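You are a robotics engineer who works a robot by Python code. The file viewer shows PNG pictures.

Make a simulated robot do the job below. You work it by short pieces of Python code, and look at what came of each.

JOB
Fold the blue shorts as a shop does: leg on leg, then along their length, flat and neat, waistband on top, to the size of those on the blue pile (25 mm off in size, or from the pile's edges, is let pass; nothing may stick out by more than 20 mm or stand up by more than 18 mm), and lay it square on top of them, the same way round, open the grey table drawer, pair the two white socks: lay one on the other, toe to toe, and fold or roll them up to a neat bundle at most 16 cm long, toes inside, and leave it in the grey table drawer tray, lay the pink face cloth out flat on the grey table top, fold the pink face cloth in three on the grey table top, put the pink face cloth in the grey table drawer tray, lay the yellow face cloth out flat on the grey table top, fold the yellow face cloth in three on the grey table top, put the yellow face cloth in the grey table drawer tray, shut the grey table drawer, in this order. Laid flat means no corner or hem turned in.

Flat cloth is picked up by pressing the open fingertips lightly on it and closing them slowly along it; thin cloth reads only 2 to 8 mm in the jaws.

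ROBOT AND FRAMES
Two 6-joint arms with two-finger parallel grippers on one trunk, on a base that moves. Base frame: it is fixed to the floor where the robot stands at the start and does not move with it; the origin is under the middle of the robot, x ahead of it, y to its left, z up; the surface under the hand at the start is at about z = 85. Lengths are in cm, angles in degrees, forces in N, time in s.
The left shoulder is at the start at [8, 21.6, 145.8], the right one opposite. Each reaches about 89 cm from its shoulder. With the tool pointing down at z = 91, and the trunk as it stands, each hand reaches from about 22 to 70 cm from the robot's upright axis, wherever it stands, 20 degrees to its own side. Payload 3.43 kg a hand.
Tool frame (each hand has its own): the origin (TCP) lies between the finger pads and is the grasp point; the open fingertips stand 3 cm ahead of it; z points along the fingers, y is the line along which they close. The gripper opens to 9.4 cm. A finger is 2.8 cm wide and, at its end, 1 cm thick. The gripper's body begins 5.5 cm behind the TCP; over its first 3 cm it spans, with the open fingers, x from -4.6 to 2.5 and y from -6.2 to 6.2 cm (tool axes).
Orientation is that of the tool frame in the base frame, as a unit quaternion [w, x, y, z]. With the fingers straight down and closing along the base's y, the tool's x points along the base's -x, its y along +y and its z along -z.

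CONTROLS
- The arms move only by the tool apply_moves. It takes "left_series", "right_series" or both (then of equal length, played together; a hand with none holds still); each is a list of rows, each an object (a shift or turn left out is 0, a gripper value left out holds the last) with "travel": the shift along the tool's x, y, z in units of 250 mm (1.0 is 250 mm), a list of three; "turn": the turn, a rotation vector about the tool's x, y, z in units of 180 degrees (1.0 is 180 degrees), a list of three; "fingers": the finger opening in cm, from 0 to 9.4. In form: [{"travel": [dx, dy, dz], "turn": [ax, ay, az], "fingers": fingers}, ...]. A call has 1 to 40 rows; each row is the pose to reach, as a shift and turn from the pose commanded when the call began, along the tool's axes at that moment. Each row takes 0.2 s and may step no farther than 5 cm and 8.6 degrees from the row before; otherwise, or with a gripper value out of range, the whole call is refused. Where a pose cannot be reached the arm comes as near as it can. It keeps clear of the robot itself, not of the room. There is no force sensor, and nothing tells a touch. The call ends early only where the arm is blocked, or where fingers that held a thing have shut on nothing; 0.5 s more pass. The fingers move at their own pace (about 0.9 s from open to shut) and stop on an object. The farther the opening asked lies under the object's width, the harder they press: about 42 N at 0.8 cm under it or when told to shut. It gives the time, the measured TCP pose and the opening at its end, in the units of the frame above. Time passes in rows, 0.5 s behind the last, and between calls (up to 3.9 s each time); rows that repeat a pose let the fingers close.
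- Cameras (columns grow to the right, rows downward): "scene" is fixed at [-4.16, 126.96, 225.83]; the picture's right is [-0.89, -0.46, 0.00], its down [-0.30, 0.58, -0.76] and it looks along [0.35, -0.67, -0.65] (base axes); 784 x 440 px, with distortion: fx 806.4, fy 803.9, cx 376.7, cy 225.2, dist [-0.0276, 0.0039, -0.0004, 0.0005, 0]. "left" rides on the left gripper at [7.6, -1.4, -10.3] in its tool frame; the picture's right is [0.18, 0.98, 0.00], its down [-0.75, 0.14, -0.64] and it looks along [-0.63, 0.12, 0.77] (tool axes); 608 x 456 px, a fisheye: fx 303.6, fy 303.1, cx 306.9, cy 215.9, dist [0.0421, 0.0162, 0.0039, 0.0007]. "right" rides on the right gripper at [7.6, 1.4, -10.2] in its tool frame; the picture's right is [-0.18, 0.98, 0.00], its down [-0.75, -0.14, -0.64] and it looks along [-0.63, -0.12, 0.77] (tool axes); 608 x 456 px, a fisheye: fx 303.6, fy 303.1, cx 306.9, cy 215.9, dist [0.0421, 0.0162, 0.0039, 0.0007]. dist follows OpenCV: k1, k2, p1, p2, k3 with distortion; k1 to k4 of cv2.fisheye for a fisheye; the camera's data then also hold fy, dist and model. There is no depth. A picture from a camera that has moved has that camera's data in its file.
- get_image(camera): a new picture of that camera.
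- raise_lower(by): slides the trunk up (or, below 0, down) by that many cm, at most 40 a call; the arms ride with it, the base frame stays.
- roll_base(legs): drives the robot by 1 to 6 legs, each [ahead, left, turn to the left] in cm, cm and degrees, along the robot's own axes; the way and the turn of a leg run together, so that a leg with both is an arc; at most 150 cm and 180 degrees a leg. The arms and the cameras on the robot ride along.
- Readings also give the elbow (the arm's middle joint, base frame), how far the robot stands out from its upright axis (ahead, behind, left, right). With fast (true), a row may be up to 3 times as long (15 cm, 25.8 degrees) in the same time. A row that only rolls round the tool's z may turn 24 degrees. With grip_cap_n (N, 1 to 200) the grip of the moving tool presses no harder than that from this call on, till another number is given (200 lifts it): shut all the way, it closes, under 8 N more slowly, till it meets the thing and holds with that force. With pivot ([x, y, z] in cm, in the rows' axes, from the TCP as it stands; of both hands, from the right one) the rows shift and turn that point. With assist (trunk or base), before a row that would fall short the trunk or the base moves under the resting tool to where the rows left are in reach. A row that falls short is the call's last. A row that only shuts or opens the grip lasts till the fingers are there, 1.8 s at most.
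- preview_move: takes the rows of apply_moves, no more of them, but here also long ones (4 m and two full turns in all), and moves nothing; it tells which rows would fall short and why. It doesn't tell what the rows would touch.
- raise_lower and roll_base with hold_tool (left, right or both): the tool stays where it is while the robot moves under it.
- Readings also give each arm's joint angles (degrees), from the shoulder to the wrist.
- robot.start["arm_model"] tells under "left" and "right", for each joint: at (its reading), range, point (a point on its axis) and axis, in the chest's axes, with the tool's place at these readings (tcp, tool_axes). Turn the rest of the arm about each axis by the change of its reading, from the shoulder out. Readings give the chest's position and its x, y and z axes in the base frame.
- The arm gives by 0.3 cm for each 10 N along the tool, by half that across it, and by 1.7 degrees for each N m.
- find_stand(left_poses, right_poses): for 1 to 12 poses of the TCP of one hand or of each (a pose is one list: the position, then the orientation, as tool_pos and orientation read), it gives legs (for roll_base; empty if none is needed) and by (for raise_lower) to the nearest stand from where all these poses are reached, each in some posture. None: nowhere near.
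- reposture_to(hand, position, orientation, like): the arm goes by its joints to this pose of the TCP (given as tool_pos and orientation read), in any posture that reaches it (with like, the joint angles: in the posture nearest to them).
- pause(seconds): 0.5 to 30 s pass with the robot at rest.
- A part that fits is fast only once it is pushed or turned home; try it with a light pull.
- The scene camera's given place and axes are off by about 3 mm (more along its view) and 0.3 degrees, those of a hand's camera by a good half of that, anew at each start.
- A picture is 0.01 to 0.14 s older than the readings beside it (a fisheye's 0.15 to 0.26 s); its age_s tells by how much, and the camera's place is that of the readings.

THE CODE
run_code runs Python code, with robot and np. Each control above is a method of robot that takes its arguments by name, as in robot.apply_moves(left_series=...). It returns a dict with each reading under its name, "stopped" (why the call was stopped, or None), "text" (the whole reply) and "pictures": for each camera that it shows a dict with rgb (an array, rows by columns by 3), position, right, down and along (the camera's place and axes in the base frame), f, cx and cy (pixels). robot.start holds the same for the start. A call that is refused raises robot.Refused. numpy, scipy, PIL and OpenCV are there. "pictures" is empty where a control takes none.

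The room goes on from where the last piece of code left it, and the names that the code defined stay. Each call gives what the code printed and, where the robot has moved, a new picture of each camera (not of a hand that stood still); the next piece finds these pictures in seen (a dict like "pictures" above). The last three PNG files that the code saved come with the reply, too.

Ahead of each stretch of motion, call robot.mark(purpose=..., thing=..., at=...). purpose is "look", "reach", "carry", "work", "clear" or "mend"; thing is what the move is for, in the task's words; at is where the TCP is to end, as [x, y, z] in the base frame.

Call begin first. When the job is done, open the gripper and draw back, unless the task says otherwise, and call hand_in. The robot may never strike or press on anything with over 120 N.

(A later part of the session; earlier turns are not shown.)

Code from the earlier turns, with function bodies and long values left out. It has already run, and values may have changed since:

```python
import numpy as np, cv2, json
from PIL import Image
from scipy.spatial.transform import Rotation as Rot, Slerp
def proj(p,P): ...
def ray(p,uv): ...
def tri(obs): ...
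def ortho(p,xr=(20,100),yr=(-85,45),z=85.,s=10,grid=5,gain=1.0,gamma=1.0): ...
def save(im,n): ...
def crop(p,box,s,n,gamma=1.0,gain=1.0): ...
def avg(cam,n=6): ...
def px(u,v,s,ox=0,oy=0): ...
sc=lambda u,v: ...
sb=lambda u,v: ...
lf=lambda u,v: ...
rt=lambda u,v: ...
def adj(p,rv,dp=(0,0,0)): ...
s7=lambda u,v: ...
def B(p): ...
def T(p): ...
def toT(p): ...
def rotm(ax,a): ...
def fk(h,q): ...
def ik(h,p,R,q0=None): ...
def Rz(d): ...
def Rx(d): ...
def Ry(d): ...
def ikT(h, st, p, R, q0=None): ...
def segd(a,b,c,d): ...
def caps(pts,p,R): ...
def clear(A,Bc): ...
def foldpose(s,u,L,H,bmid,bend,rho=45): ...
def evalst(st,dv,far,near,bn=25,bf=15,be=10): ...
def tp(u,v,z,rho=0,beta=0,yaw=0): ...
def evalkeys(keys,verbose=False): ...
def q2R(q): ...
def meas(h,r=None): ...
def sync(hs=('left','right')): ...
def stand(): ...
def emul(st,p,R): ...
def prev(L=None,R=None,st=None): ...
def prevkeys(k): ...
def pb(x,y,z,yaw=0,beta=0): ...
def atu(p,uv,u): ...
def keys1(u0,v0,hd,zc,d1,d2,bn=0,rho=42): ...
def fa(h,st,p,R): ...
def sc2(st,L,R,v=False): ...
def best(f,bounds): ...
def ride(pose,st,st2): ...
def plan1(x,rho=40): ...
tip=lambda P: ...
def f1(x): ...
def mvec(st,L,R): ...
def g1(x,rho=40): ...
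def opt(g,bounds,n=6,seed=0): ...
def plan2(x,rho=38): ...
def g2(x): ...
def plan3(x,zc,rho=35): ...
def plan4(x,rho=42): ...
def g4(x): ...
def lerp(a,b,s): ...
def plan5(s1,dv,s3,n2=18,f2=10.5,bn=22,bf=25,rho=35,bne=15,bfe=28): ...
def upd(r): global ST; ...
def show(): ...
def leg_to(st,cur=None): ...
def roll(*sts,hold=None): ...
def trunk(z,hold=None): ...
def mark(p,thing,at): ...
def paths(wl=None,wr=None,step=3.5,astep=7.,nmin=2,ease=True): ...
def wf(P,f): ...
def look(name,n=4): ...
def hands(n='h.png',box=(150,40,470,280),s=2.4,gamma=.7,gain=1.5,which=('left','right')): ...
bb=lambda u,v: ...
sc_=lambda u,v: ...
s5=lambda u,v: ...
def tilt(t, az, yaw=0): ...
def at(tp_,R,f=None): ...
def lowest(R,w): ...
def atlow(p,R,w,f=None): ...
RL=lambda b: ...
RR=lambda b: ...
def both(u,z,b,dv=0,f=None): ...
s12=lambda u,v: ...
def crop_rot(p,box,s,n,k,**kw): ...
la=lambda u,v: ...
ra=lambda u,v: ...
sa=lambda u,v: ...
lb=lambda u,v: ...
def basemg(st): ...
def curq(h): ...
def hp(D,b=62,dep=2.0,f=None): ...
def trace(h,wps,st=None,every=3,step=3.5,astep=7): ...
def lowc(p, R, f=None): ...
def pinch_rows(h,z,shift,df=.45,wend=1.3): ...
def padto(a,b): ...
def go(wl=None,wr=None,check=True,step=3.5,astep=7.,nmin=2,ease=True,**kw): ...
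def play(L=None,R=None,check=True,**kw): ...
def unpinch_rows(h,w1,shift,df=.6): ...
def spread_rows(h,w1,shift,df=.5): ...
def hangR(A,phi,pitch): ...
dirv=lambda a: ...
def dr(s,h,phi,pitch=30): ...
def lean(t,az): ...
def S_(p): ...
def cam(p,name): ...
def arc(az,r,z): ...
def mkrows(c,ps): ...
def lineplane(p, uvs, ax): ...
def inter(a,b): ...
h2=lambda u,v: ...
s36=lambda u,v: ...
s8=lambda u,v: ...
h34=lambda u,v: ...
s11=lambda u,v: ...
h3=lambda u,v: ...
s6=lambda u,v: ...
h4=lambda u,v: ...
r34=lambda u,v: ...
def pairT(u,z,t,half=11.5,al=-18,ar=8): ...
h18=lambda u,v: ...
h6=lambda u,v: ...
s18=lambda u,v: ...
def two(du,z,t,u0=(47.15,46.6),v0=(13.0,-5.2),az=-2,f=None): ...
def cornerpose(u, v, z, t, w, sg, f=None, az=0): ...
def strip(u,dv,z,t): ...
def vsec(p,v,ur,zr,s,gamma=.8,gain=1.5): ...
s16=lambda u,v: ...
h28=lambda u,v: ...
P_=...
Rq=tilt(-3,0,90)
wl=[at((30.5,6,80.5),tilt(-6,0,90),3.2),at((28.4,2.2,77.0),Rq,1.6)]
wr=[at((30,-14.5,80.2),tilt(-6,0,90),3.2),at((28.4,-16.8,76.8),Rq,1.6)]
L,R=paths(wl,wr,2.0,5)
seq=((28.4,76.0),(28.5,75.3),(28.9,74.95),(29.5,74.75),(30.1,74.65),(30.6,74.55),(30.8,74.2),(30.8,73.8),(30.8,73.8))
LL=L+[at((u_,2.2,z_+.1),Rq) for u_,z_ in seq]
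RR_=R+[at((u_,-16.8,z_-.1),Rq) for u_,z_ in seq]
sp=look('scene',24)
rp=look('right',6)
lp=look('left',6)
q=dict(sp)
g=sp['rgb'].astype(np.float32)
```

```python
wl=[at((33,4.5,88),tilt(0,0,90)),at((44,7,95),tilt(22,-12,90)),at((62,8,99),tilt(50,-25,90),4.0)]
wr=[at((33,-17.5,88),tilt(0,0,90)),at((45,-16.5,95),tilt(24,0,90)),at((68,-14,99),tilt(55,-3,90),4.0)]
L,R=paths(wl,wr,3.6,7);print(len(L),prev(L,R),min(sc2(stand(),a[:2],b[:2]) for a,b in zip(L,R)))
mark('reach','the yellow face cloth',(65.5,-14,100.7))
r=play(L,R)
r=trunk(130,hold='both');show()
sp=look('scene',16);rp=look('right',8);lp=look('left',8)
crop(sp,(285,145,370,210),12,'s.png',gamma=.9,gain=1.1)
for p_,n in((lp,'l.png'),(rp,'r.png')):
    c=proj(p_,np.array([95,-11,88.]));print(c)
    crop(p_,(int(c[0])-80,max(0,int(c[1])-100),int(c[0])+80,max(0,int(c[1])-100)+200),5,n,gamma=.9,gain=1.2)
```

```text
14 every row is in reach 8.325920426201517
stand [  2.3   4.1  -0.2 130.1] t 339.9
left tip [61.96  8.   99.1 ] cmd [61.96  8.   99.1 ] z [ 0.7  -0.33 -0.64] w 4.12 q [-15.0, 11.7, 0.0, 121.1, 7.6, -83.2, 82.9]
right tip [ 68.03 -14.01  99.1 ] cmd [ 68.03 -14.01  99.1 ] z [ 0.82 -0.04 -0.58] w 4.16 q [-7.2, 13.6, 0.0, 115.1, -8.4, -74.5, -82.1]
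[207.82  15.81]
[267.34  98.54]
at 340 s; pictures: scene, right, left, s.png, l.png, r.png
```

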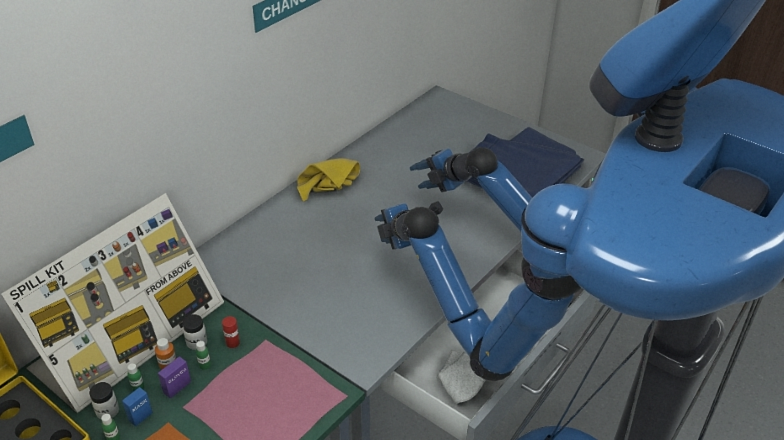

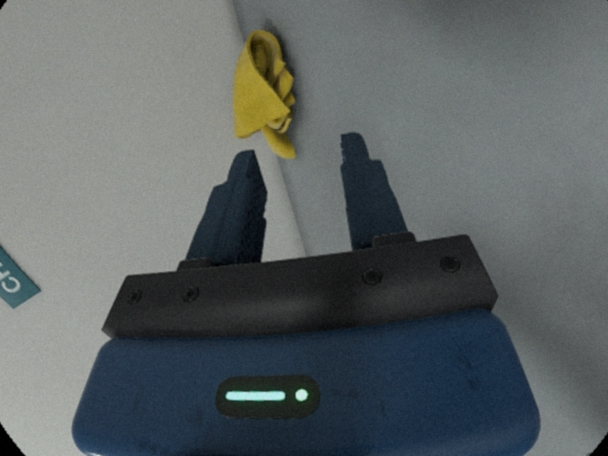

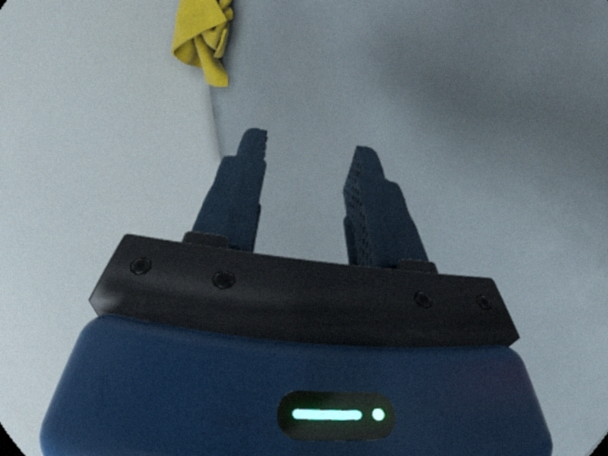

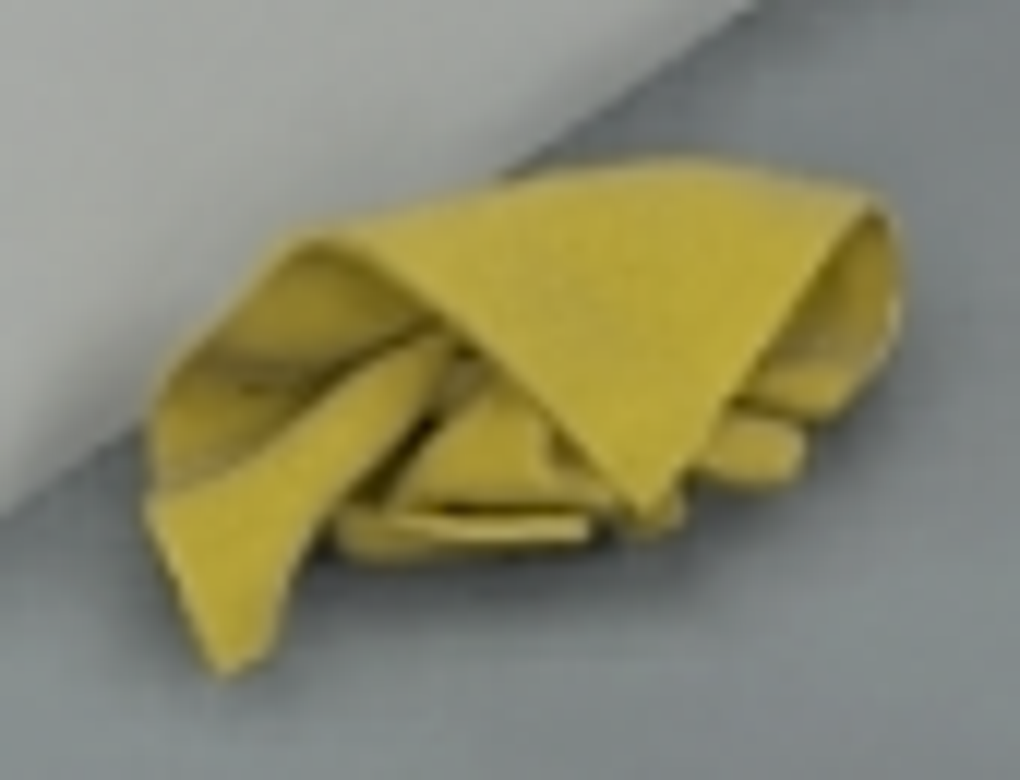

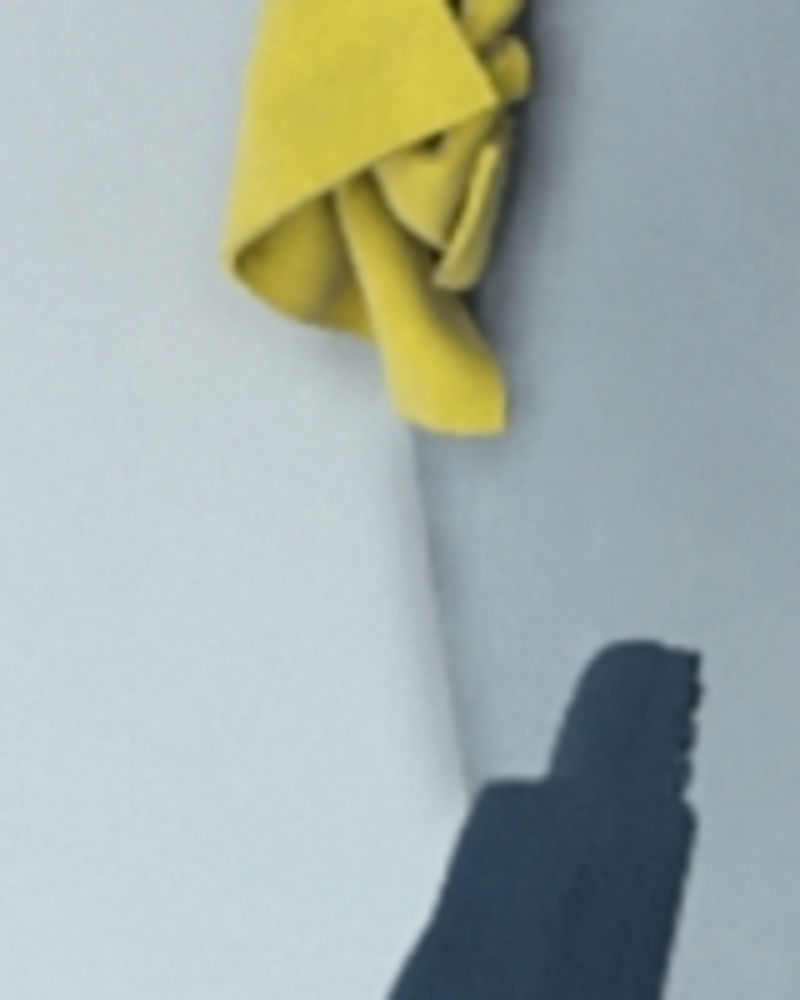

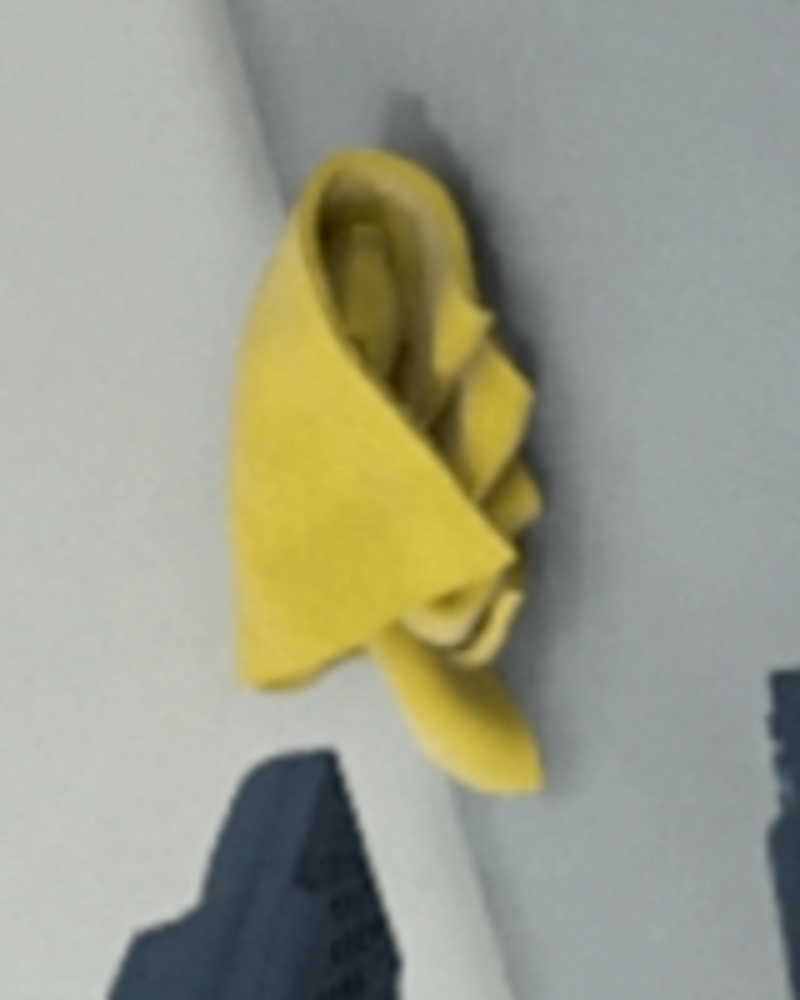

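```python
s12=lambda u,v:px(u,v,12,285,145);l5=lambda u,v:px(u,v,5,127,0);r5=lambda u,v:px(u,v,5,187,0)
print('tip',tri([(sp,s12(648,512)),(lp,l5(499,101)),(rp,r5(515,556))]))
print('left top',tri([(sp,s12(310,232)),(lp,l5(224,262)),(rp,r5(245,688))]))
print('left point',tri([(sp,s12(226,678)),(lp,l5(505,431)),(rp,r5(543,790))]))
print('lobe under',tri([(sp,s12(660,530)),(lp,l5(528,85)),(rp,r5(540,512))]))
print('lobe 2',tri([(sp,s12(790,475)),(rp,r5(535,395))]))
print('slab end',tri([(sp,s12(588,525)),(lp,l5(497,150)),(rp,r5(517,592))]))
# edges by epipolar match
def edgept(pa,ua,pb,ub0,ub1):
    best=None
    for s_ in np.linspace(0,1,41):
        X,e=tri([(pa,ua),(pb,np.array(ub0)*(1-s_)+np.array(ub1)*s_)]);er=sum(np.linalg.norm(x) for x in e)
        if best is None or er<best[1]: best=(X.round(2),round(er,2),s_)
    return best
for ua in((400,625),(450,595)): print('left edge',edgept(rp,r5(*ua),sp,s12(648,512),s12(370,255)))
for ua in((470,497),(420,430),(350,350)): print('right edge',edgept(rp,r5(*ua),sp,s12(660,500),s12(860,205)))
```

```text
tip (array([91.51, -9.14, 86.74]), [array([-0. , -0.7]), array([0.1, 0.5]), array([ 1.3, -0. ])])
left top (array([99.09, -6.3 , 92.97]), [array([ 0.3, -0.7]), array([0.9, 1. ]), array([ 0.1, -0.2])])
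left point (array([96.41,  0.3 , 85.26]), [array([-0.2, -1. ]), array([0.4, 0.2]), array([1.4, 0.1])])
lobe under (array([91.9 , -9.89, 85.5 ]), [array([-0.2, -0.5]), array([0.1, 0. ]), array([1. , 0.2])])
lobe 2 (array([ 90.77, -13.32,  85.53]), [array([-0.1, -0.2]), array([0.5, 0.1])])
slab end (array([92.31, -7.89, 86.6 ]), [array([-0. , -0.4]), array([-0.1,  0.3]), array([ 0.9, -0.1])])
left edge (array([94.28, -7.74, 89.56]), np.float64(0.24), np.float64(0.47500000000000003))
left edge (array([93.14, -8.33, 88.31]), np.float64(0.34), np.float64(0.275))
right edge (array([ 91.38, -11.23,  87.85]), np.float64(0.1), np.float64(0.25))
right edge (array([ 91.62, -13.34,  88.64]), np.float64(0.3), np.float64(0.5))
right edge (array([ 91.86, -15.83,  89.75]), np.float64(0.2), np.float64(0.8))
at 340 s; pictures: none, as the robot has not moved
```

```python
E=np.array([91.5,-9.15,86.75]);e1=np.array([.67,.33,.67]);e2=np.array([.03,-.91,.41]);e1/=np.linalg.norm(e1);e2/=np.linalg.norm(e2)
bis=(e1+e2)/np.linalg.norm(e1+e2);nrm=-np.cross(e1,e2);nrm/=np.linalg.norm(nrm);tt_=(e1-e2)/np.linalg.norm(e1-e2)
zt=tilt(59,-9)[:,2];yt=tt_-zt*(tt_@zt);yt/=np.linalg.norm(yt);RE=np.stack([np.cross(yt,zt),yt,zt],1)
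print(nrm,RE.round(2),np.degrees(Rot.from_matrix(tilt(59,-9).T@RE).as_rotvec()))
Pg=E+2.2*bis-.55*nrm;print(Pg)
TZ=121;dz=130-TZ;st=stand()[:3]+(TZ,)
pre=at(Pg-6*zt,RE,5.6);lft=at((72,17,110),tilt(66,-28,25),4.4)
for h,P in(('right',at(Pg,RE)),('right',pre),('left',lft)):
    mg,pts=fa(h,st,P[0],P[1]);print(h,{k:round(x) for k,x in mg.items()},'elbow',pts[2].round(1))
print(prev([lft,lft],[pre,at(Pg,RE)],st))
up=lambda P,d:(P[0]+[0,0,d],P[1],P[2])
L,R=paths([up(lft,dz)],[up(pre,dz)],2.6,7);print(len(L),prev(L,R))
```

```text
[-0.74  0.25  0.62] [[-0.43  0.31  0.85]
 [ 0.39  0.91 -0.13]
 [-0.81  0.27 -0.52]] [-0.    0.   18.57]
[ 93.   -10.2   88.09]
right {'reach': 3, 'yawin': 44, 'yawout': 117, 'el': 112, 'wr': 79, 'sh': 122} elbow [ 41.7 -12.2 103.5]
right {'reach': 14, 'yawin': 43, 'yawout': 118, 'el': 83, 'wr': 63, 'sh': 109} elbow [ 37.2 -12.2  97.2]
left {'reach': 51, 'yawin': 56, 'yawout': 105, 'el': 32, 'wr': 27, 'sh': 101} elbow [34.4 26.5 93.6]
every row is in reach
19 every row is in reach
at 340 s; pictures: scene
```

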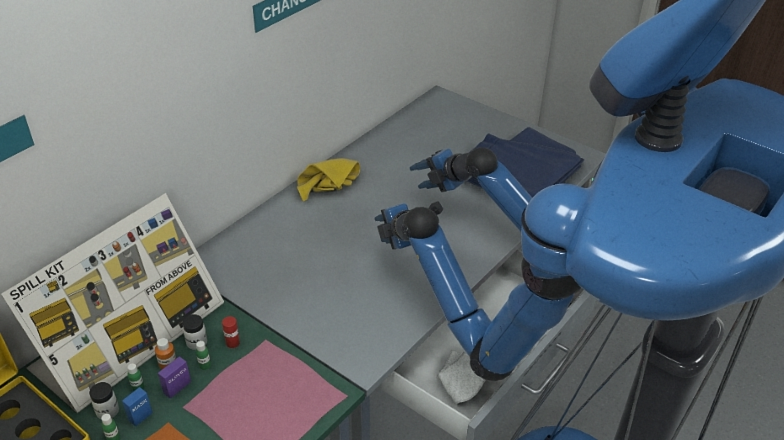

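```python
mark('reach','the yellow face cloth',(85.3,-9,92.8))
r=play(L,R);r=trunk(TZ);show()
sp=look('scene',6);rp=look('right',8);lp=look('left',4)
im=np.array(Image.fromarray(rp['rgb'].astype(np.uint8)).crop((170,20,450,260)).resize((1120,960),Image.BICUBIC));im=(np.clip((im/255.)**.8*1.2,0,1)*255).astype(np.uint8)
for X,c in((E,(255,0,0)),(E+4*e1,(255,0,255)),(E+4*e2,(0,0,255)),(Pg+2.8*yt,(0,255,0)),(Pg-2.8*yt,(0,255,0))):
    q_=(proj(rp,X)+.5-[170,20])*4;cv2.circle(im,(int(q_[0]),int(q_[1])),5,c,-1)
save(cv2.rotate(im,cv2.ROTATE_180),'r.png')
```

```text
stand [  2.3   4.1  -0.2 121. ] t 346.2
left tip [ 71.89  16.9  110.  ] cmd [ 71.89  16.9  110.  ] z [ 0.81 -0.43 -0.4 ] w 4.42 q [2.5, 35.5, 0.0, 115.2, 27.6, -88.0, 10.8]
right tip [87.87 -9.39 91.27] cmd [87.87 -9.39 91.27] z [ 0.85 -0.14 -0.51] w 5.56 q [-11.5, 43.9, 0.0, 63.5, -22.2, -52.0, 43.5]
at 346 s; pictures: scene, right, left, r.png
```

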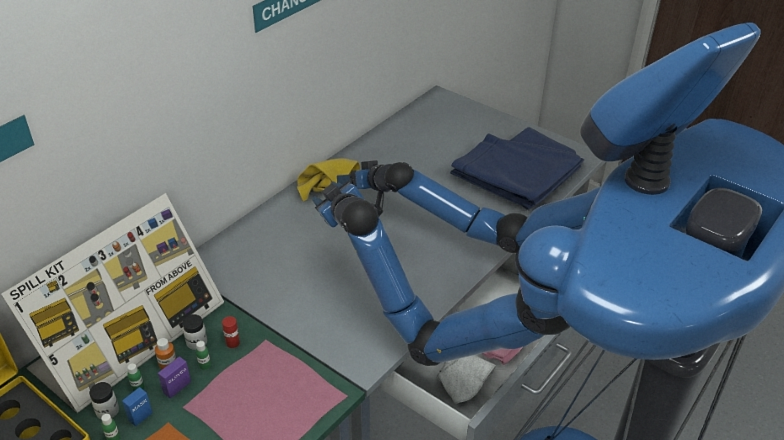

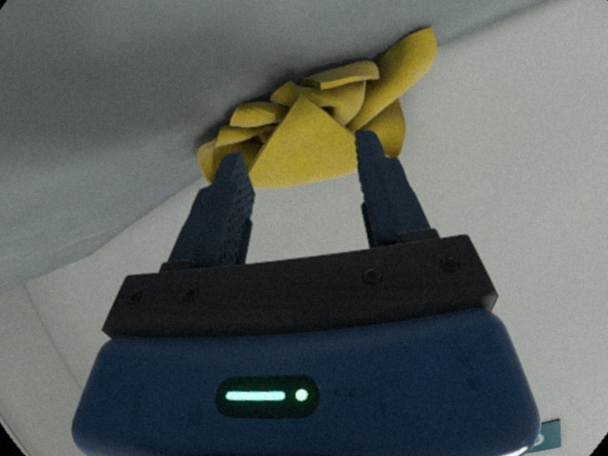

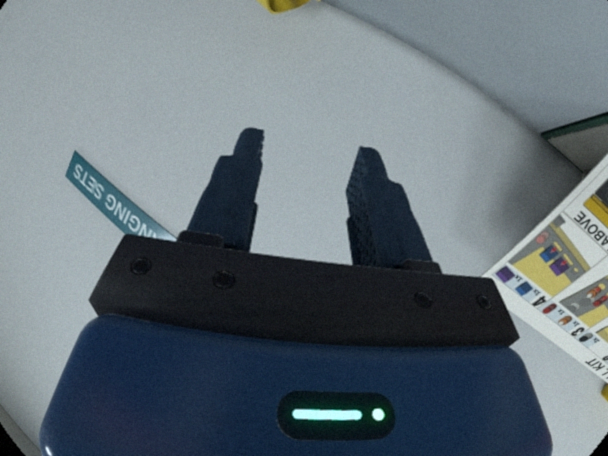

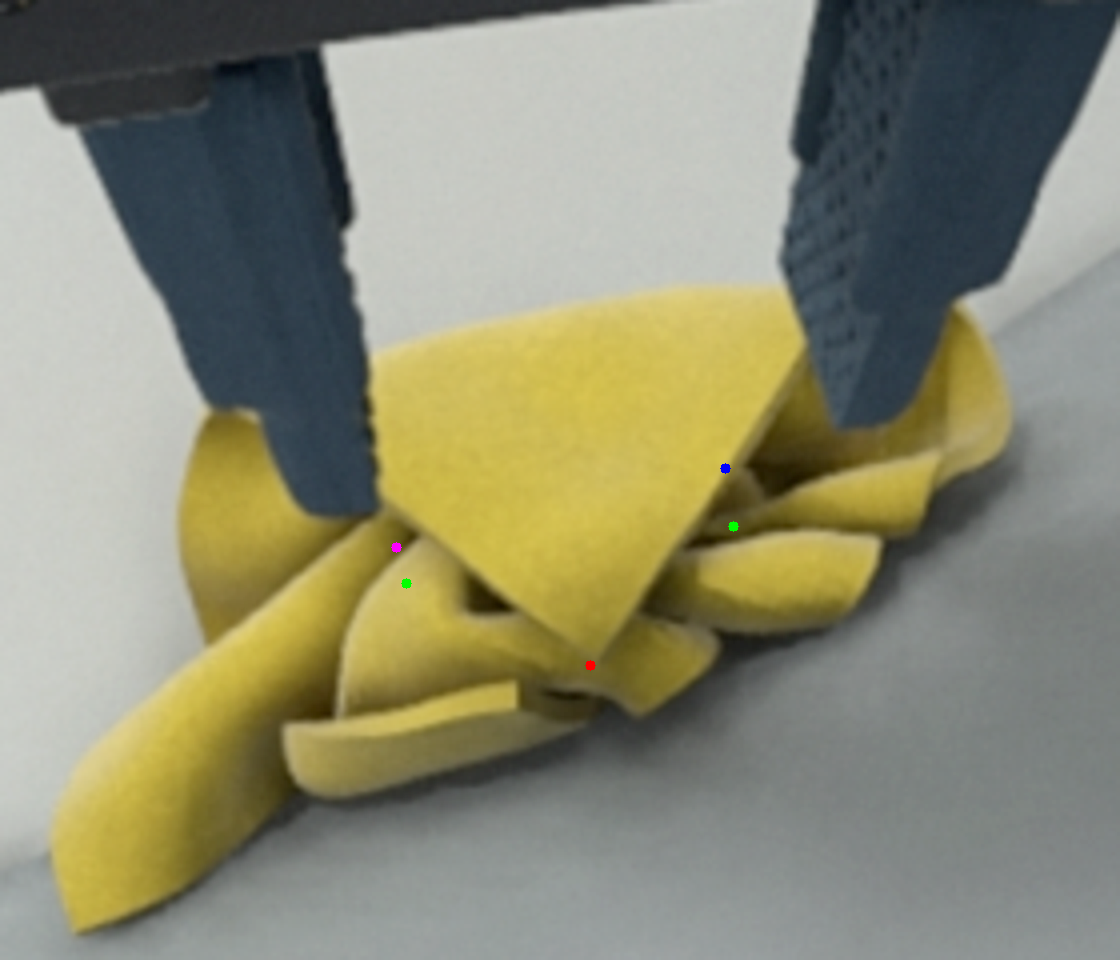

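```python
Pg2=E+2.3*bis-.55*nrm-.1*yt
r=go(None,[at(Pg2,RE,5.4)],step=1.3);show()
hands('h1.png',box=(190,60,420,220),s=4,which=('right',),gamma=.8,gain=1.2)
r=play(None,pinch_rows('right',None,(0,0,0),df=.5,wend=1.3));show()
hands('h2.png',box=(190,60,420,220),s=4,which=('right',),gamma=.8,gain=1.2)
```

```text
stand [  2.3   4.1  -0.2 121. ] t 347.9
left tip [ 71.93  16.9  109.93] cmd [ 71.89  16.9  110.  ] z [ 0.81 -0.43 -0.4 ] w 4.42 q [2.5, 35.5, 0.0, 115.1, 27.6, -88.0, 10.8]
right tip [ 93.01 -10.37  88.02] cmd [ 93.02 -10.33  88.14] z [ 0.85 -0.13 -0.51] w 5.28 q [-9.7, 56.7, 0.0, 32.7, -27.9, -34.9, 51.6]
stand [  2.3   4.1  -0.2 121. ] t 356.8
left tip [ 71.94  16.9  109.92] cmd [ 71.89  16.9  110.  ] z [ 0.81 -0.43 -0.4 ] w 4.42 q [2.5, 35.5, 0.0, 115.1, 27.6, -88.0, 10.8]
right tip [ 93.05 -10.38  88.02] cmd [ 93.02 -10.33  88.14] z [ 0.85 -0.13 -0.52] w 0.62 q [-9.7, 57.0, 0.0, 32.3, -27.9, -35.0, 51.6]
at 357 s; pictures: scene, right, h1.png, h2.png
```

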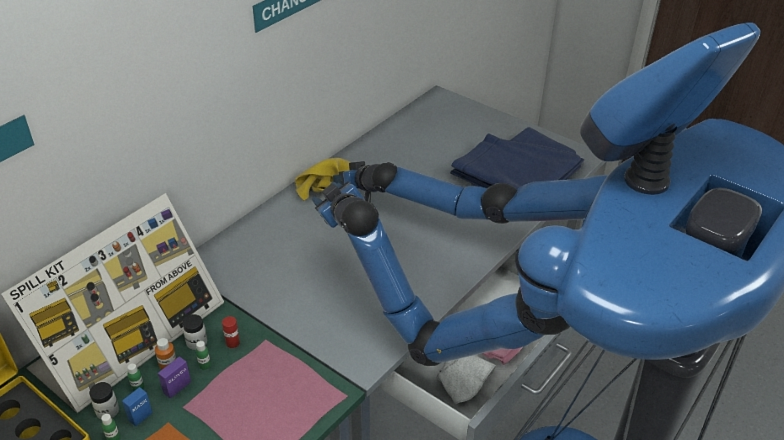

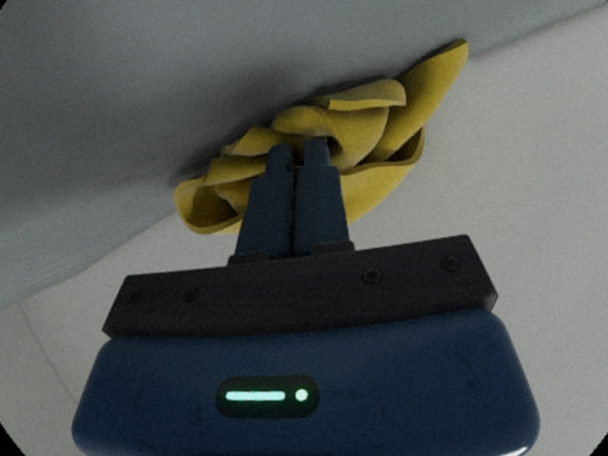

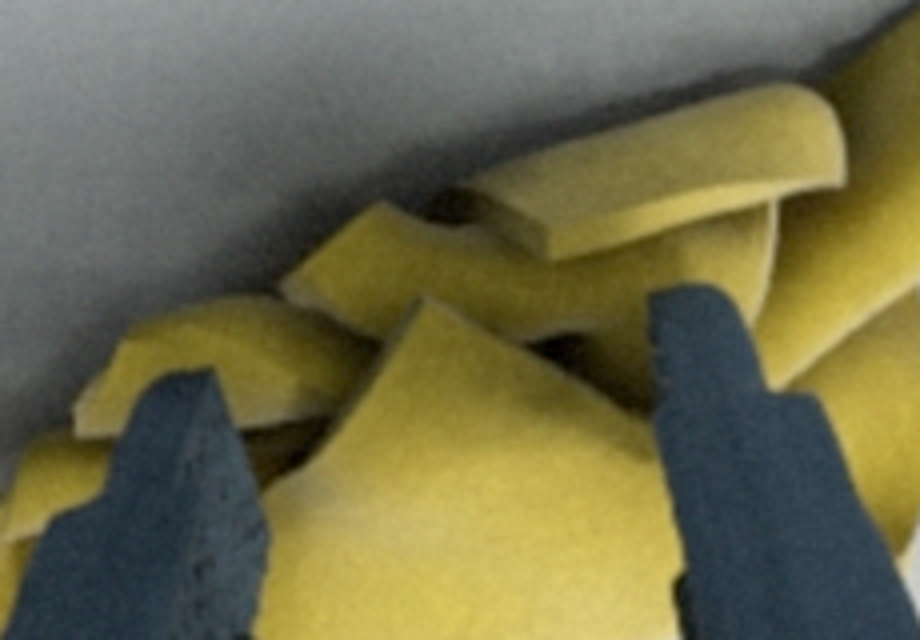

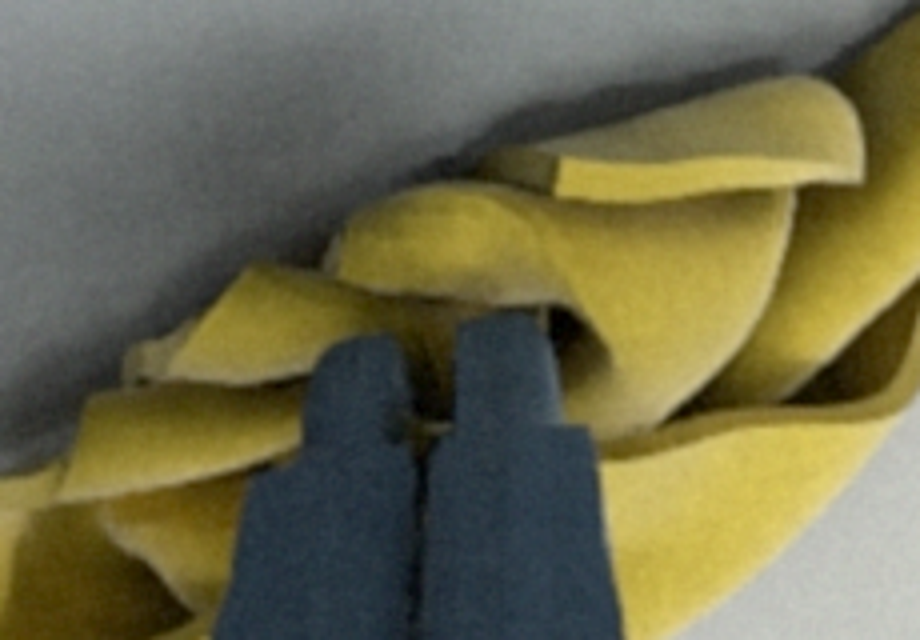

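```python
mark('carry','the yellow face cloth',(90.5,-10,98.6))
r=trunk(130);show()
sp=look('scene',6);crop(sp,(275,110,420,230),7,'s.png',gamma=.9,gain=1.1)
hands('h2.png',box=(140,0,480,260),s=3,which=('right',),gamma=.8,gain=1.2)
```

```text
stand [  2.3   4.1  -0.2 130. ] t 358.4
left tip [ 71.95  16.92 118.84] cmd [ 71.95  16.92 118.84] z [ 0.81 -0.43 -0.4 ] w 4.42 q [2.5, 35.4, 0.0, 115.1, 27.6, -87.9, 10.7]
right tip [ 93.08 -10.35  97.03] cmd [ 93.08 -10.35  97.03] z [ 0.85 -0.13 -0.52] w 0.62 q [-9.7, 57.0, 0.0, 32.2, -27.9, -34.9, 51.7]
at 359 s; pictures: scene, right, left, s.png, h2.png
```

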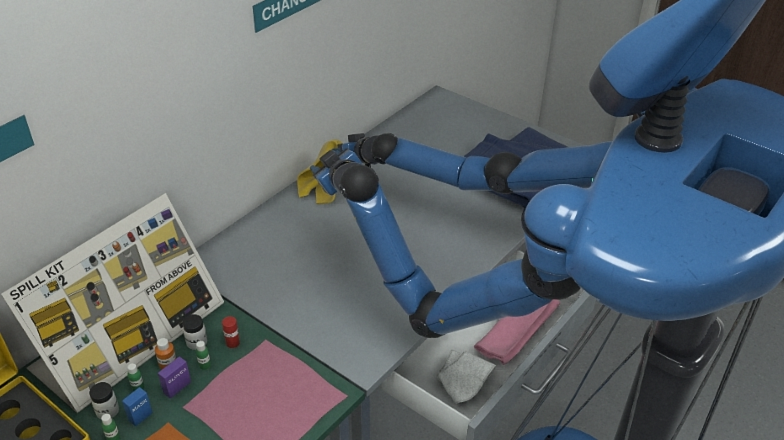

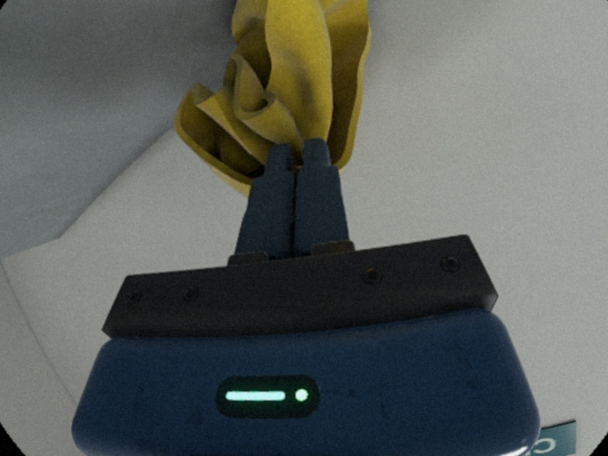

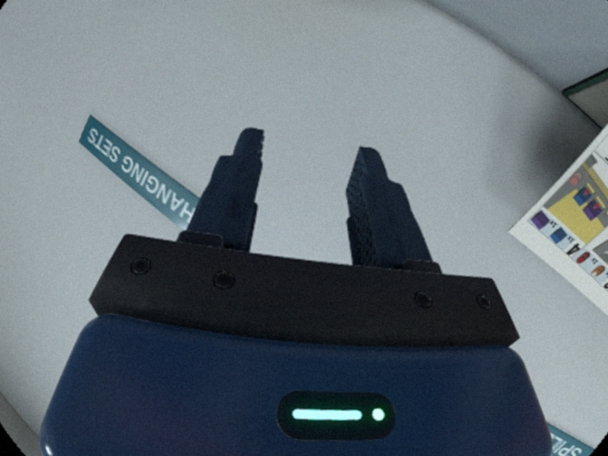

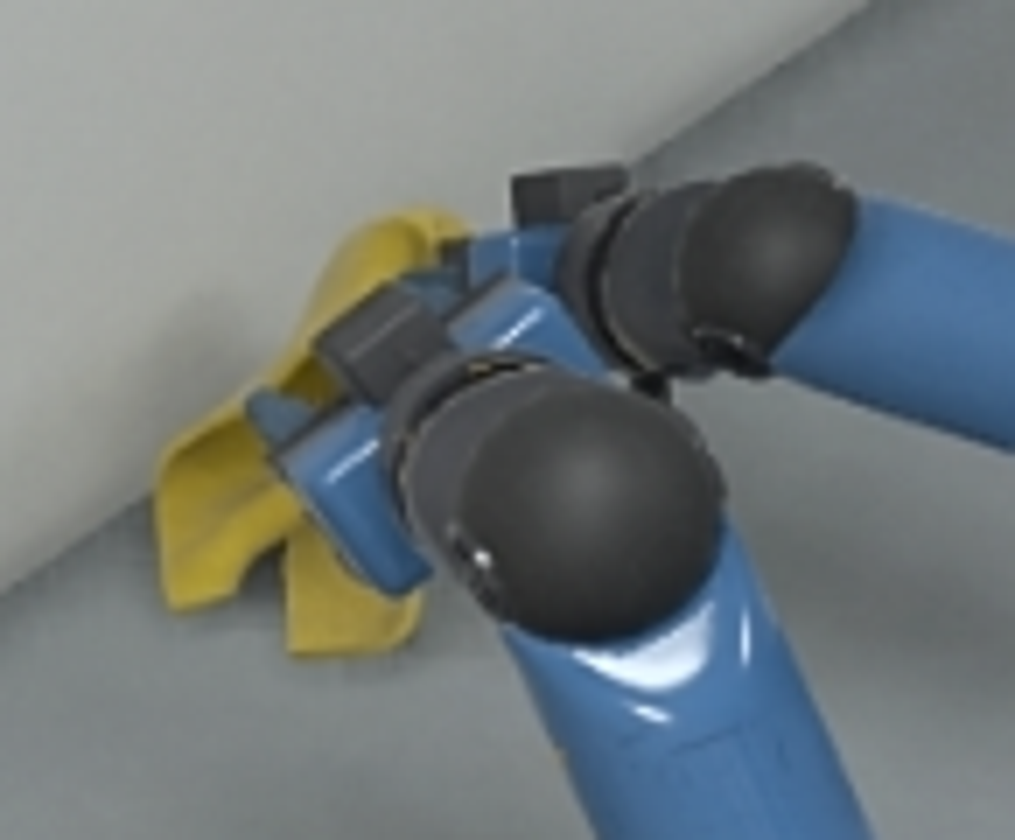

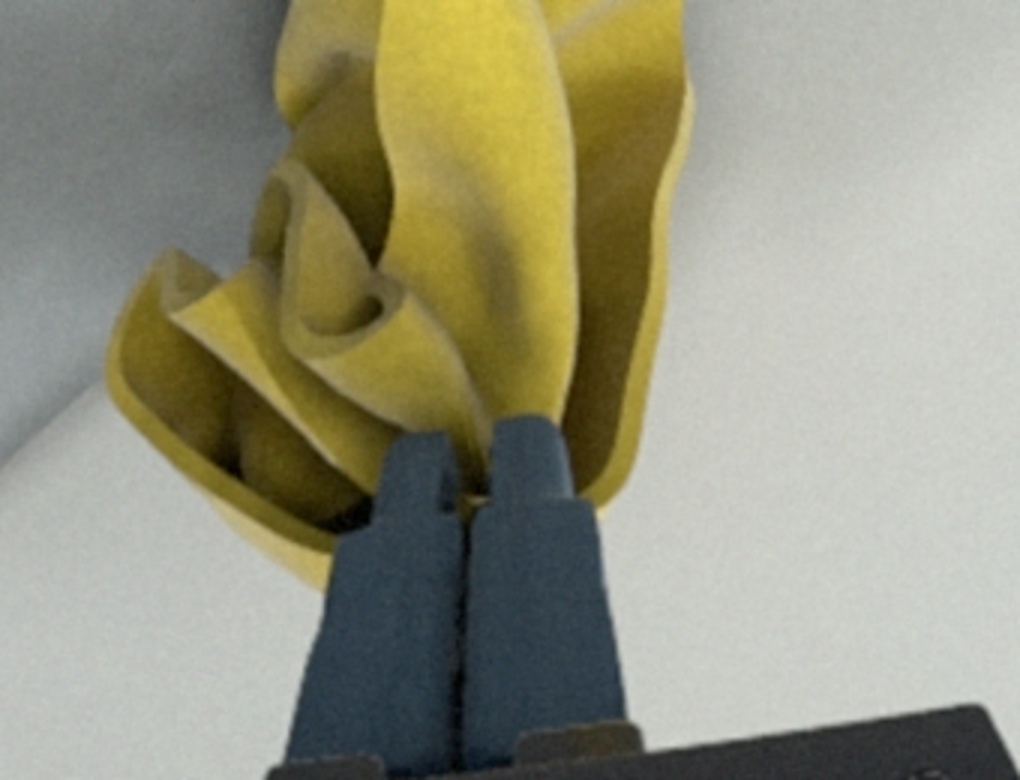

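```python
wr=[at((88,-9.5,108),tilt(58,-2,18)),at((80,-8,120),tilt(58,8,18)),at((74,-7,128),tilt(60,15,18))]
wl=[at((68,18,113),tilt(72,-38,15)),at((64.5,18,107),tilt(80,-52,5)),at((63,16,103),tilt(86,-62,0),4.6)]
L,R=paths(wl,wr,3.0,7);print(len(L),prev(L,R),min(sc2(stand(),a[:2],b[:2]) for a,b in zip(L,R)))
mark('carry','the yellow face cloth',(71.5,-7.7,129.5))
r=play(L,R);show()
sp=look('scene',6);lp=look('left',4);rp=look('right',3)
crop(sp,(320,50,480,230),6,'s.png',gamma=.9,gain=1.1)
crop(lp,(130,0,470,280),3.4,'h.png',gamma=.8,gain=1.2)
```

```text
17 every row is in reach 3.6708476608751255
stand [  2.3   4.1  -0.2 130. ] t 363.4
left tip [ 63.03  16.08 103.14] cmd [ 63.  16. 103.] z [ 0.47 -0.88 -0.07] w 4.42 q [15.5, 14.6, 0.0, 98.5, 81.0, -80.0, -65.7]
right tip [ 73.9   -7.02 127.99] cmd [ 74.  -7. 128.] z [ 0.84  0.22 -0.49] w 0.48 q [-7.4, 52.2, 0.0, 109.2, 6.9, -101.1, -20.5]
at 364 s; pictures: scene, right, left, s.png, h.png
```

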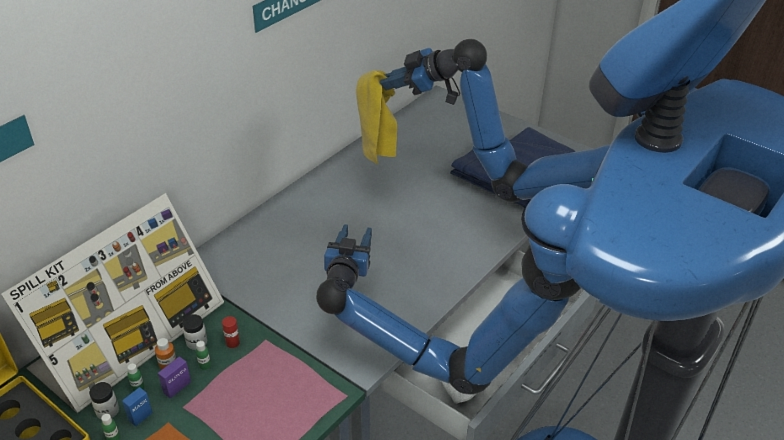

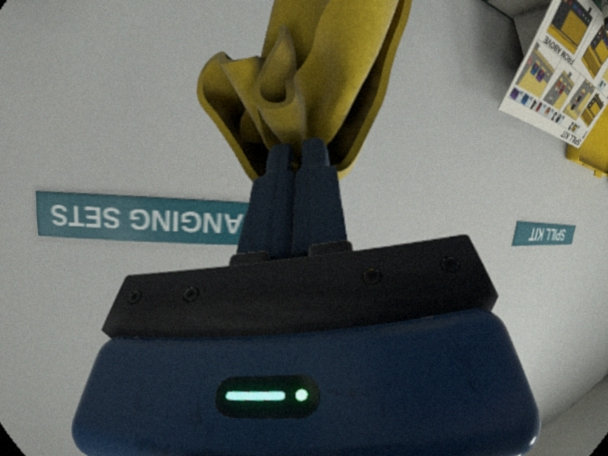

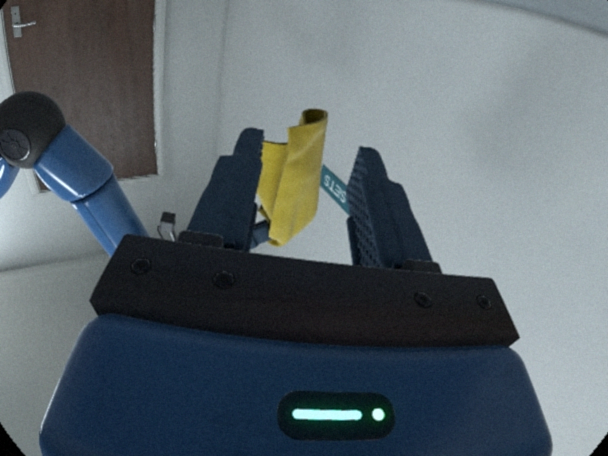

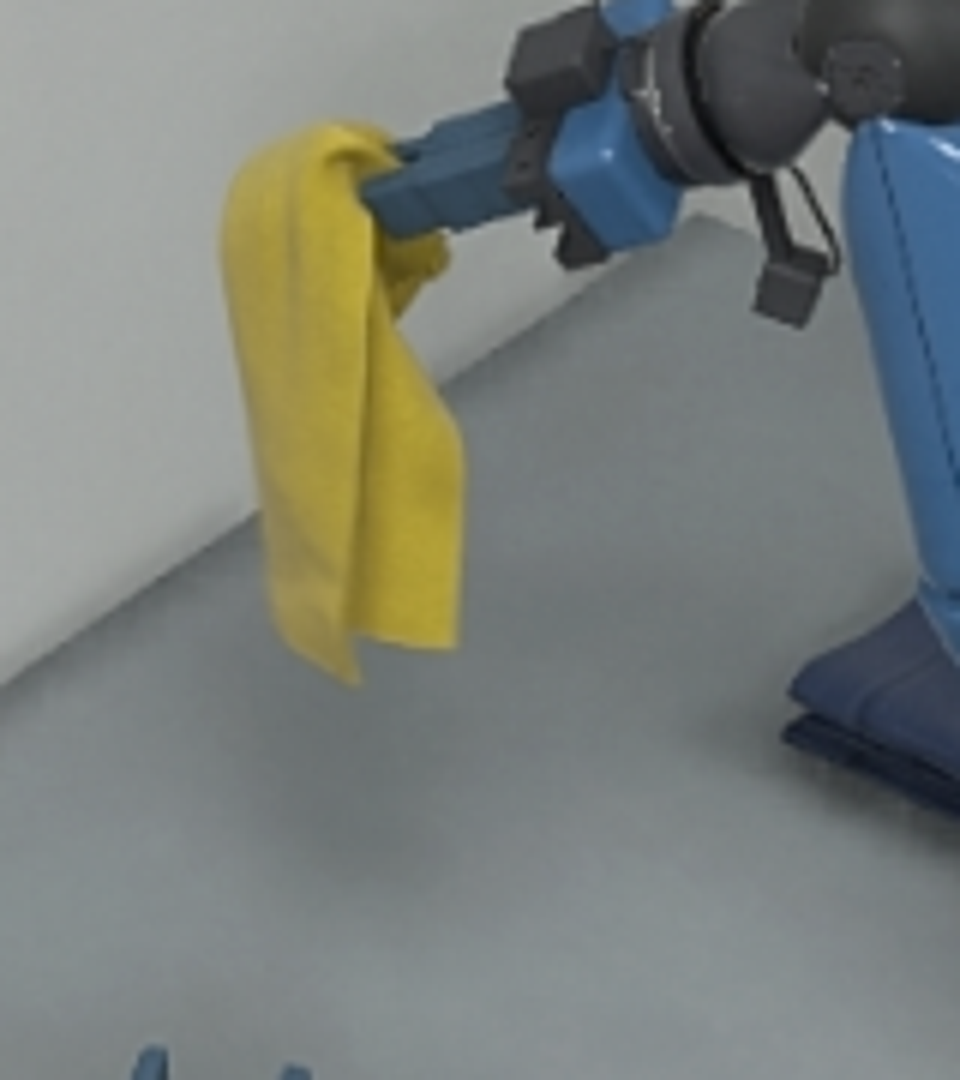

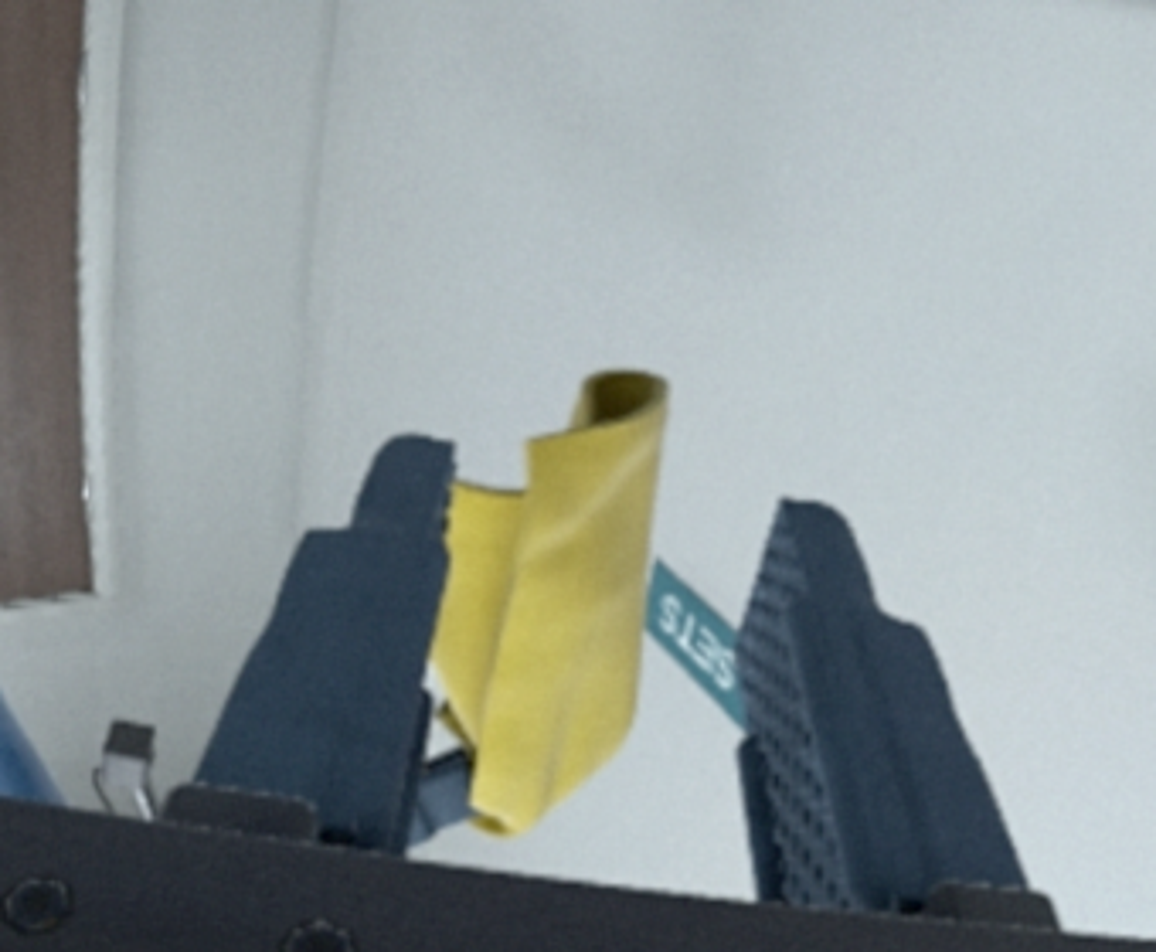

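```python
rp=look('right',10);sp=look('scene',12);lp=look('left',8);show()
im=np.array(Image.fromarray(rp['rgb'].astype(np.uint8)).crop((180,0,430,230)).resize((1125,1035),Image.BICUBIC));im=(np.clip((im/255.)**.7*1.5,0,1)*255).astype(np.uint8)
save(cv2.rotate(im,cv2.ROTATE_180),'r.png')
crop(sp,(345,55,425,170),10,'s.png',gamma=.9,gain=1.2)
im=np.array(Image.fromarray(lp['rgb'].astype(np.uint8)).crop((235,95,345,260)).resize((770,1155),Image.BICUBIC));save(cv2.rotate(im,cv2.ROTATE_180),'h.png')
```

```text
stand [  2.3   4.1  -0.2 130. ] t 363.4
left tip [ 63.03  16.08 103.14] cmd [ 63.  16. 103.] z [ 0.47 -0.88 -0.07] w 4.42 q [15.5, 14.6, 0.0, 98.5, 81.0, -80.0, -65.7]
right tip [ 73.9   -7.02 127.99] cmd [ 74.  -7. 128.] z [ 0.84  0.22 -0.49] w 0.48 q [-7.4, 52.2, 0.0, 109.2, 6.9, -101.1, -20.5]
at 370 s; pictures: r.png, s.png, h.png
```

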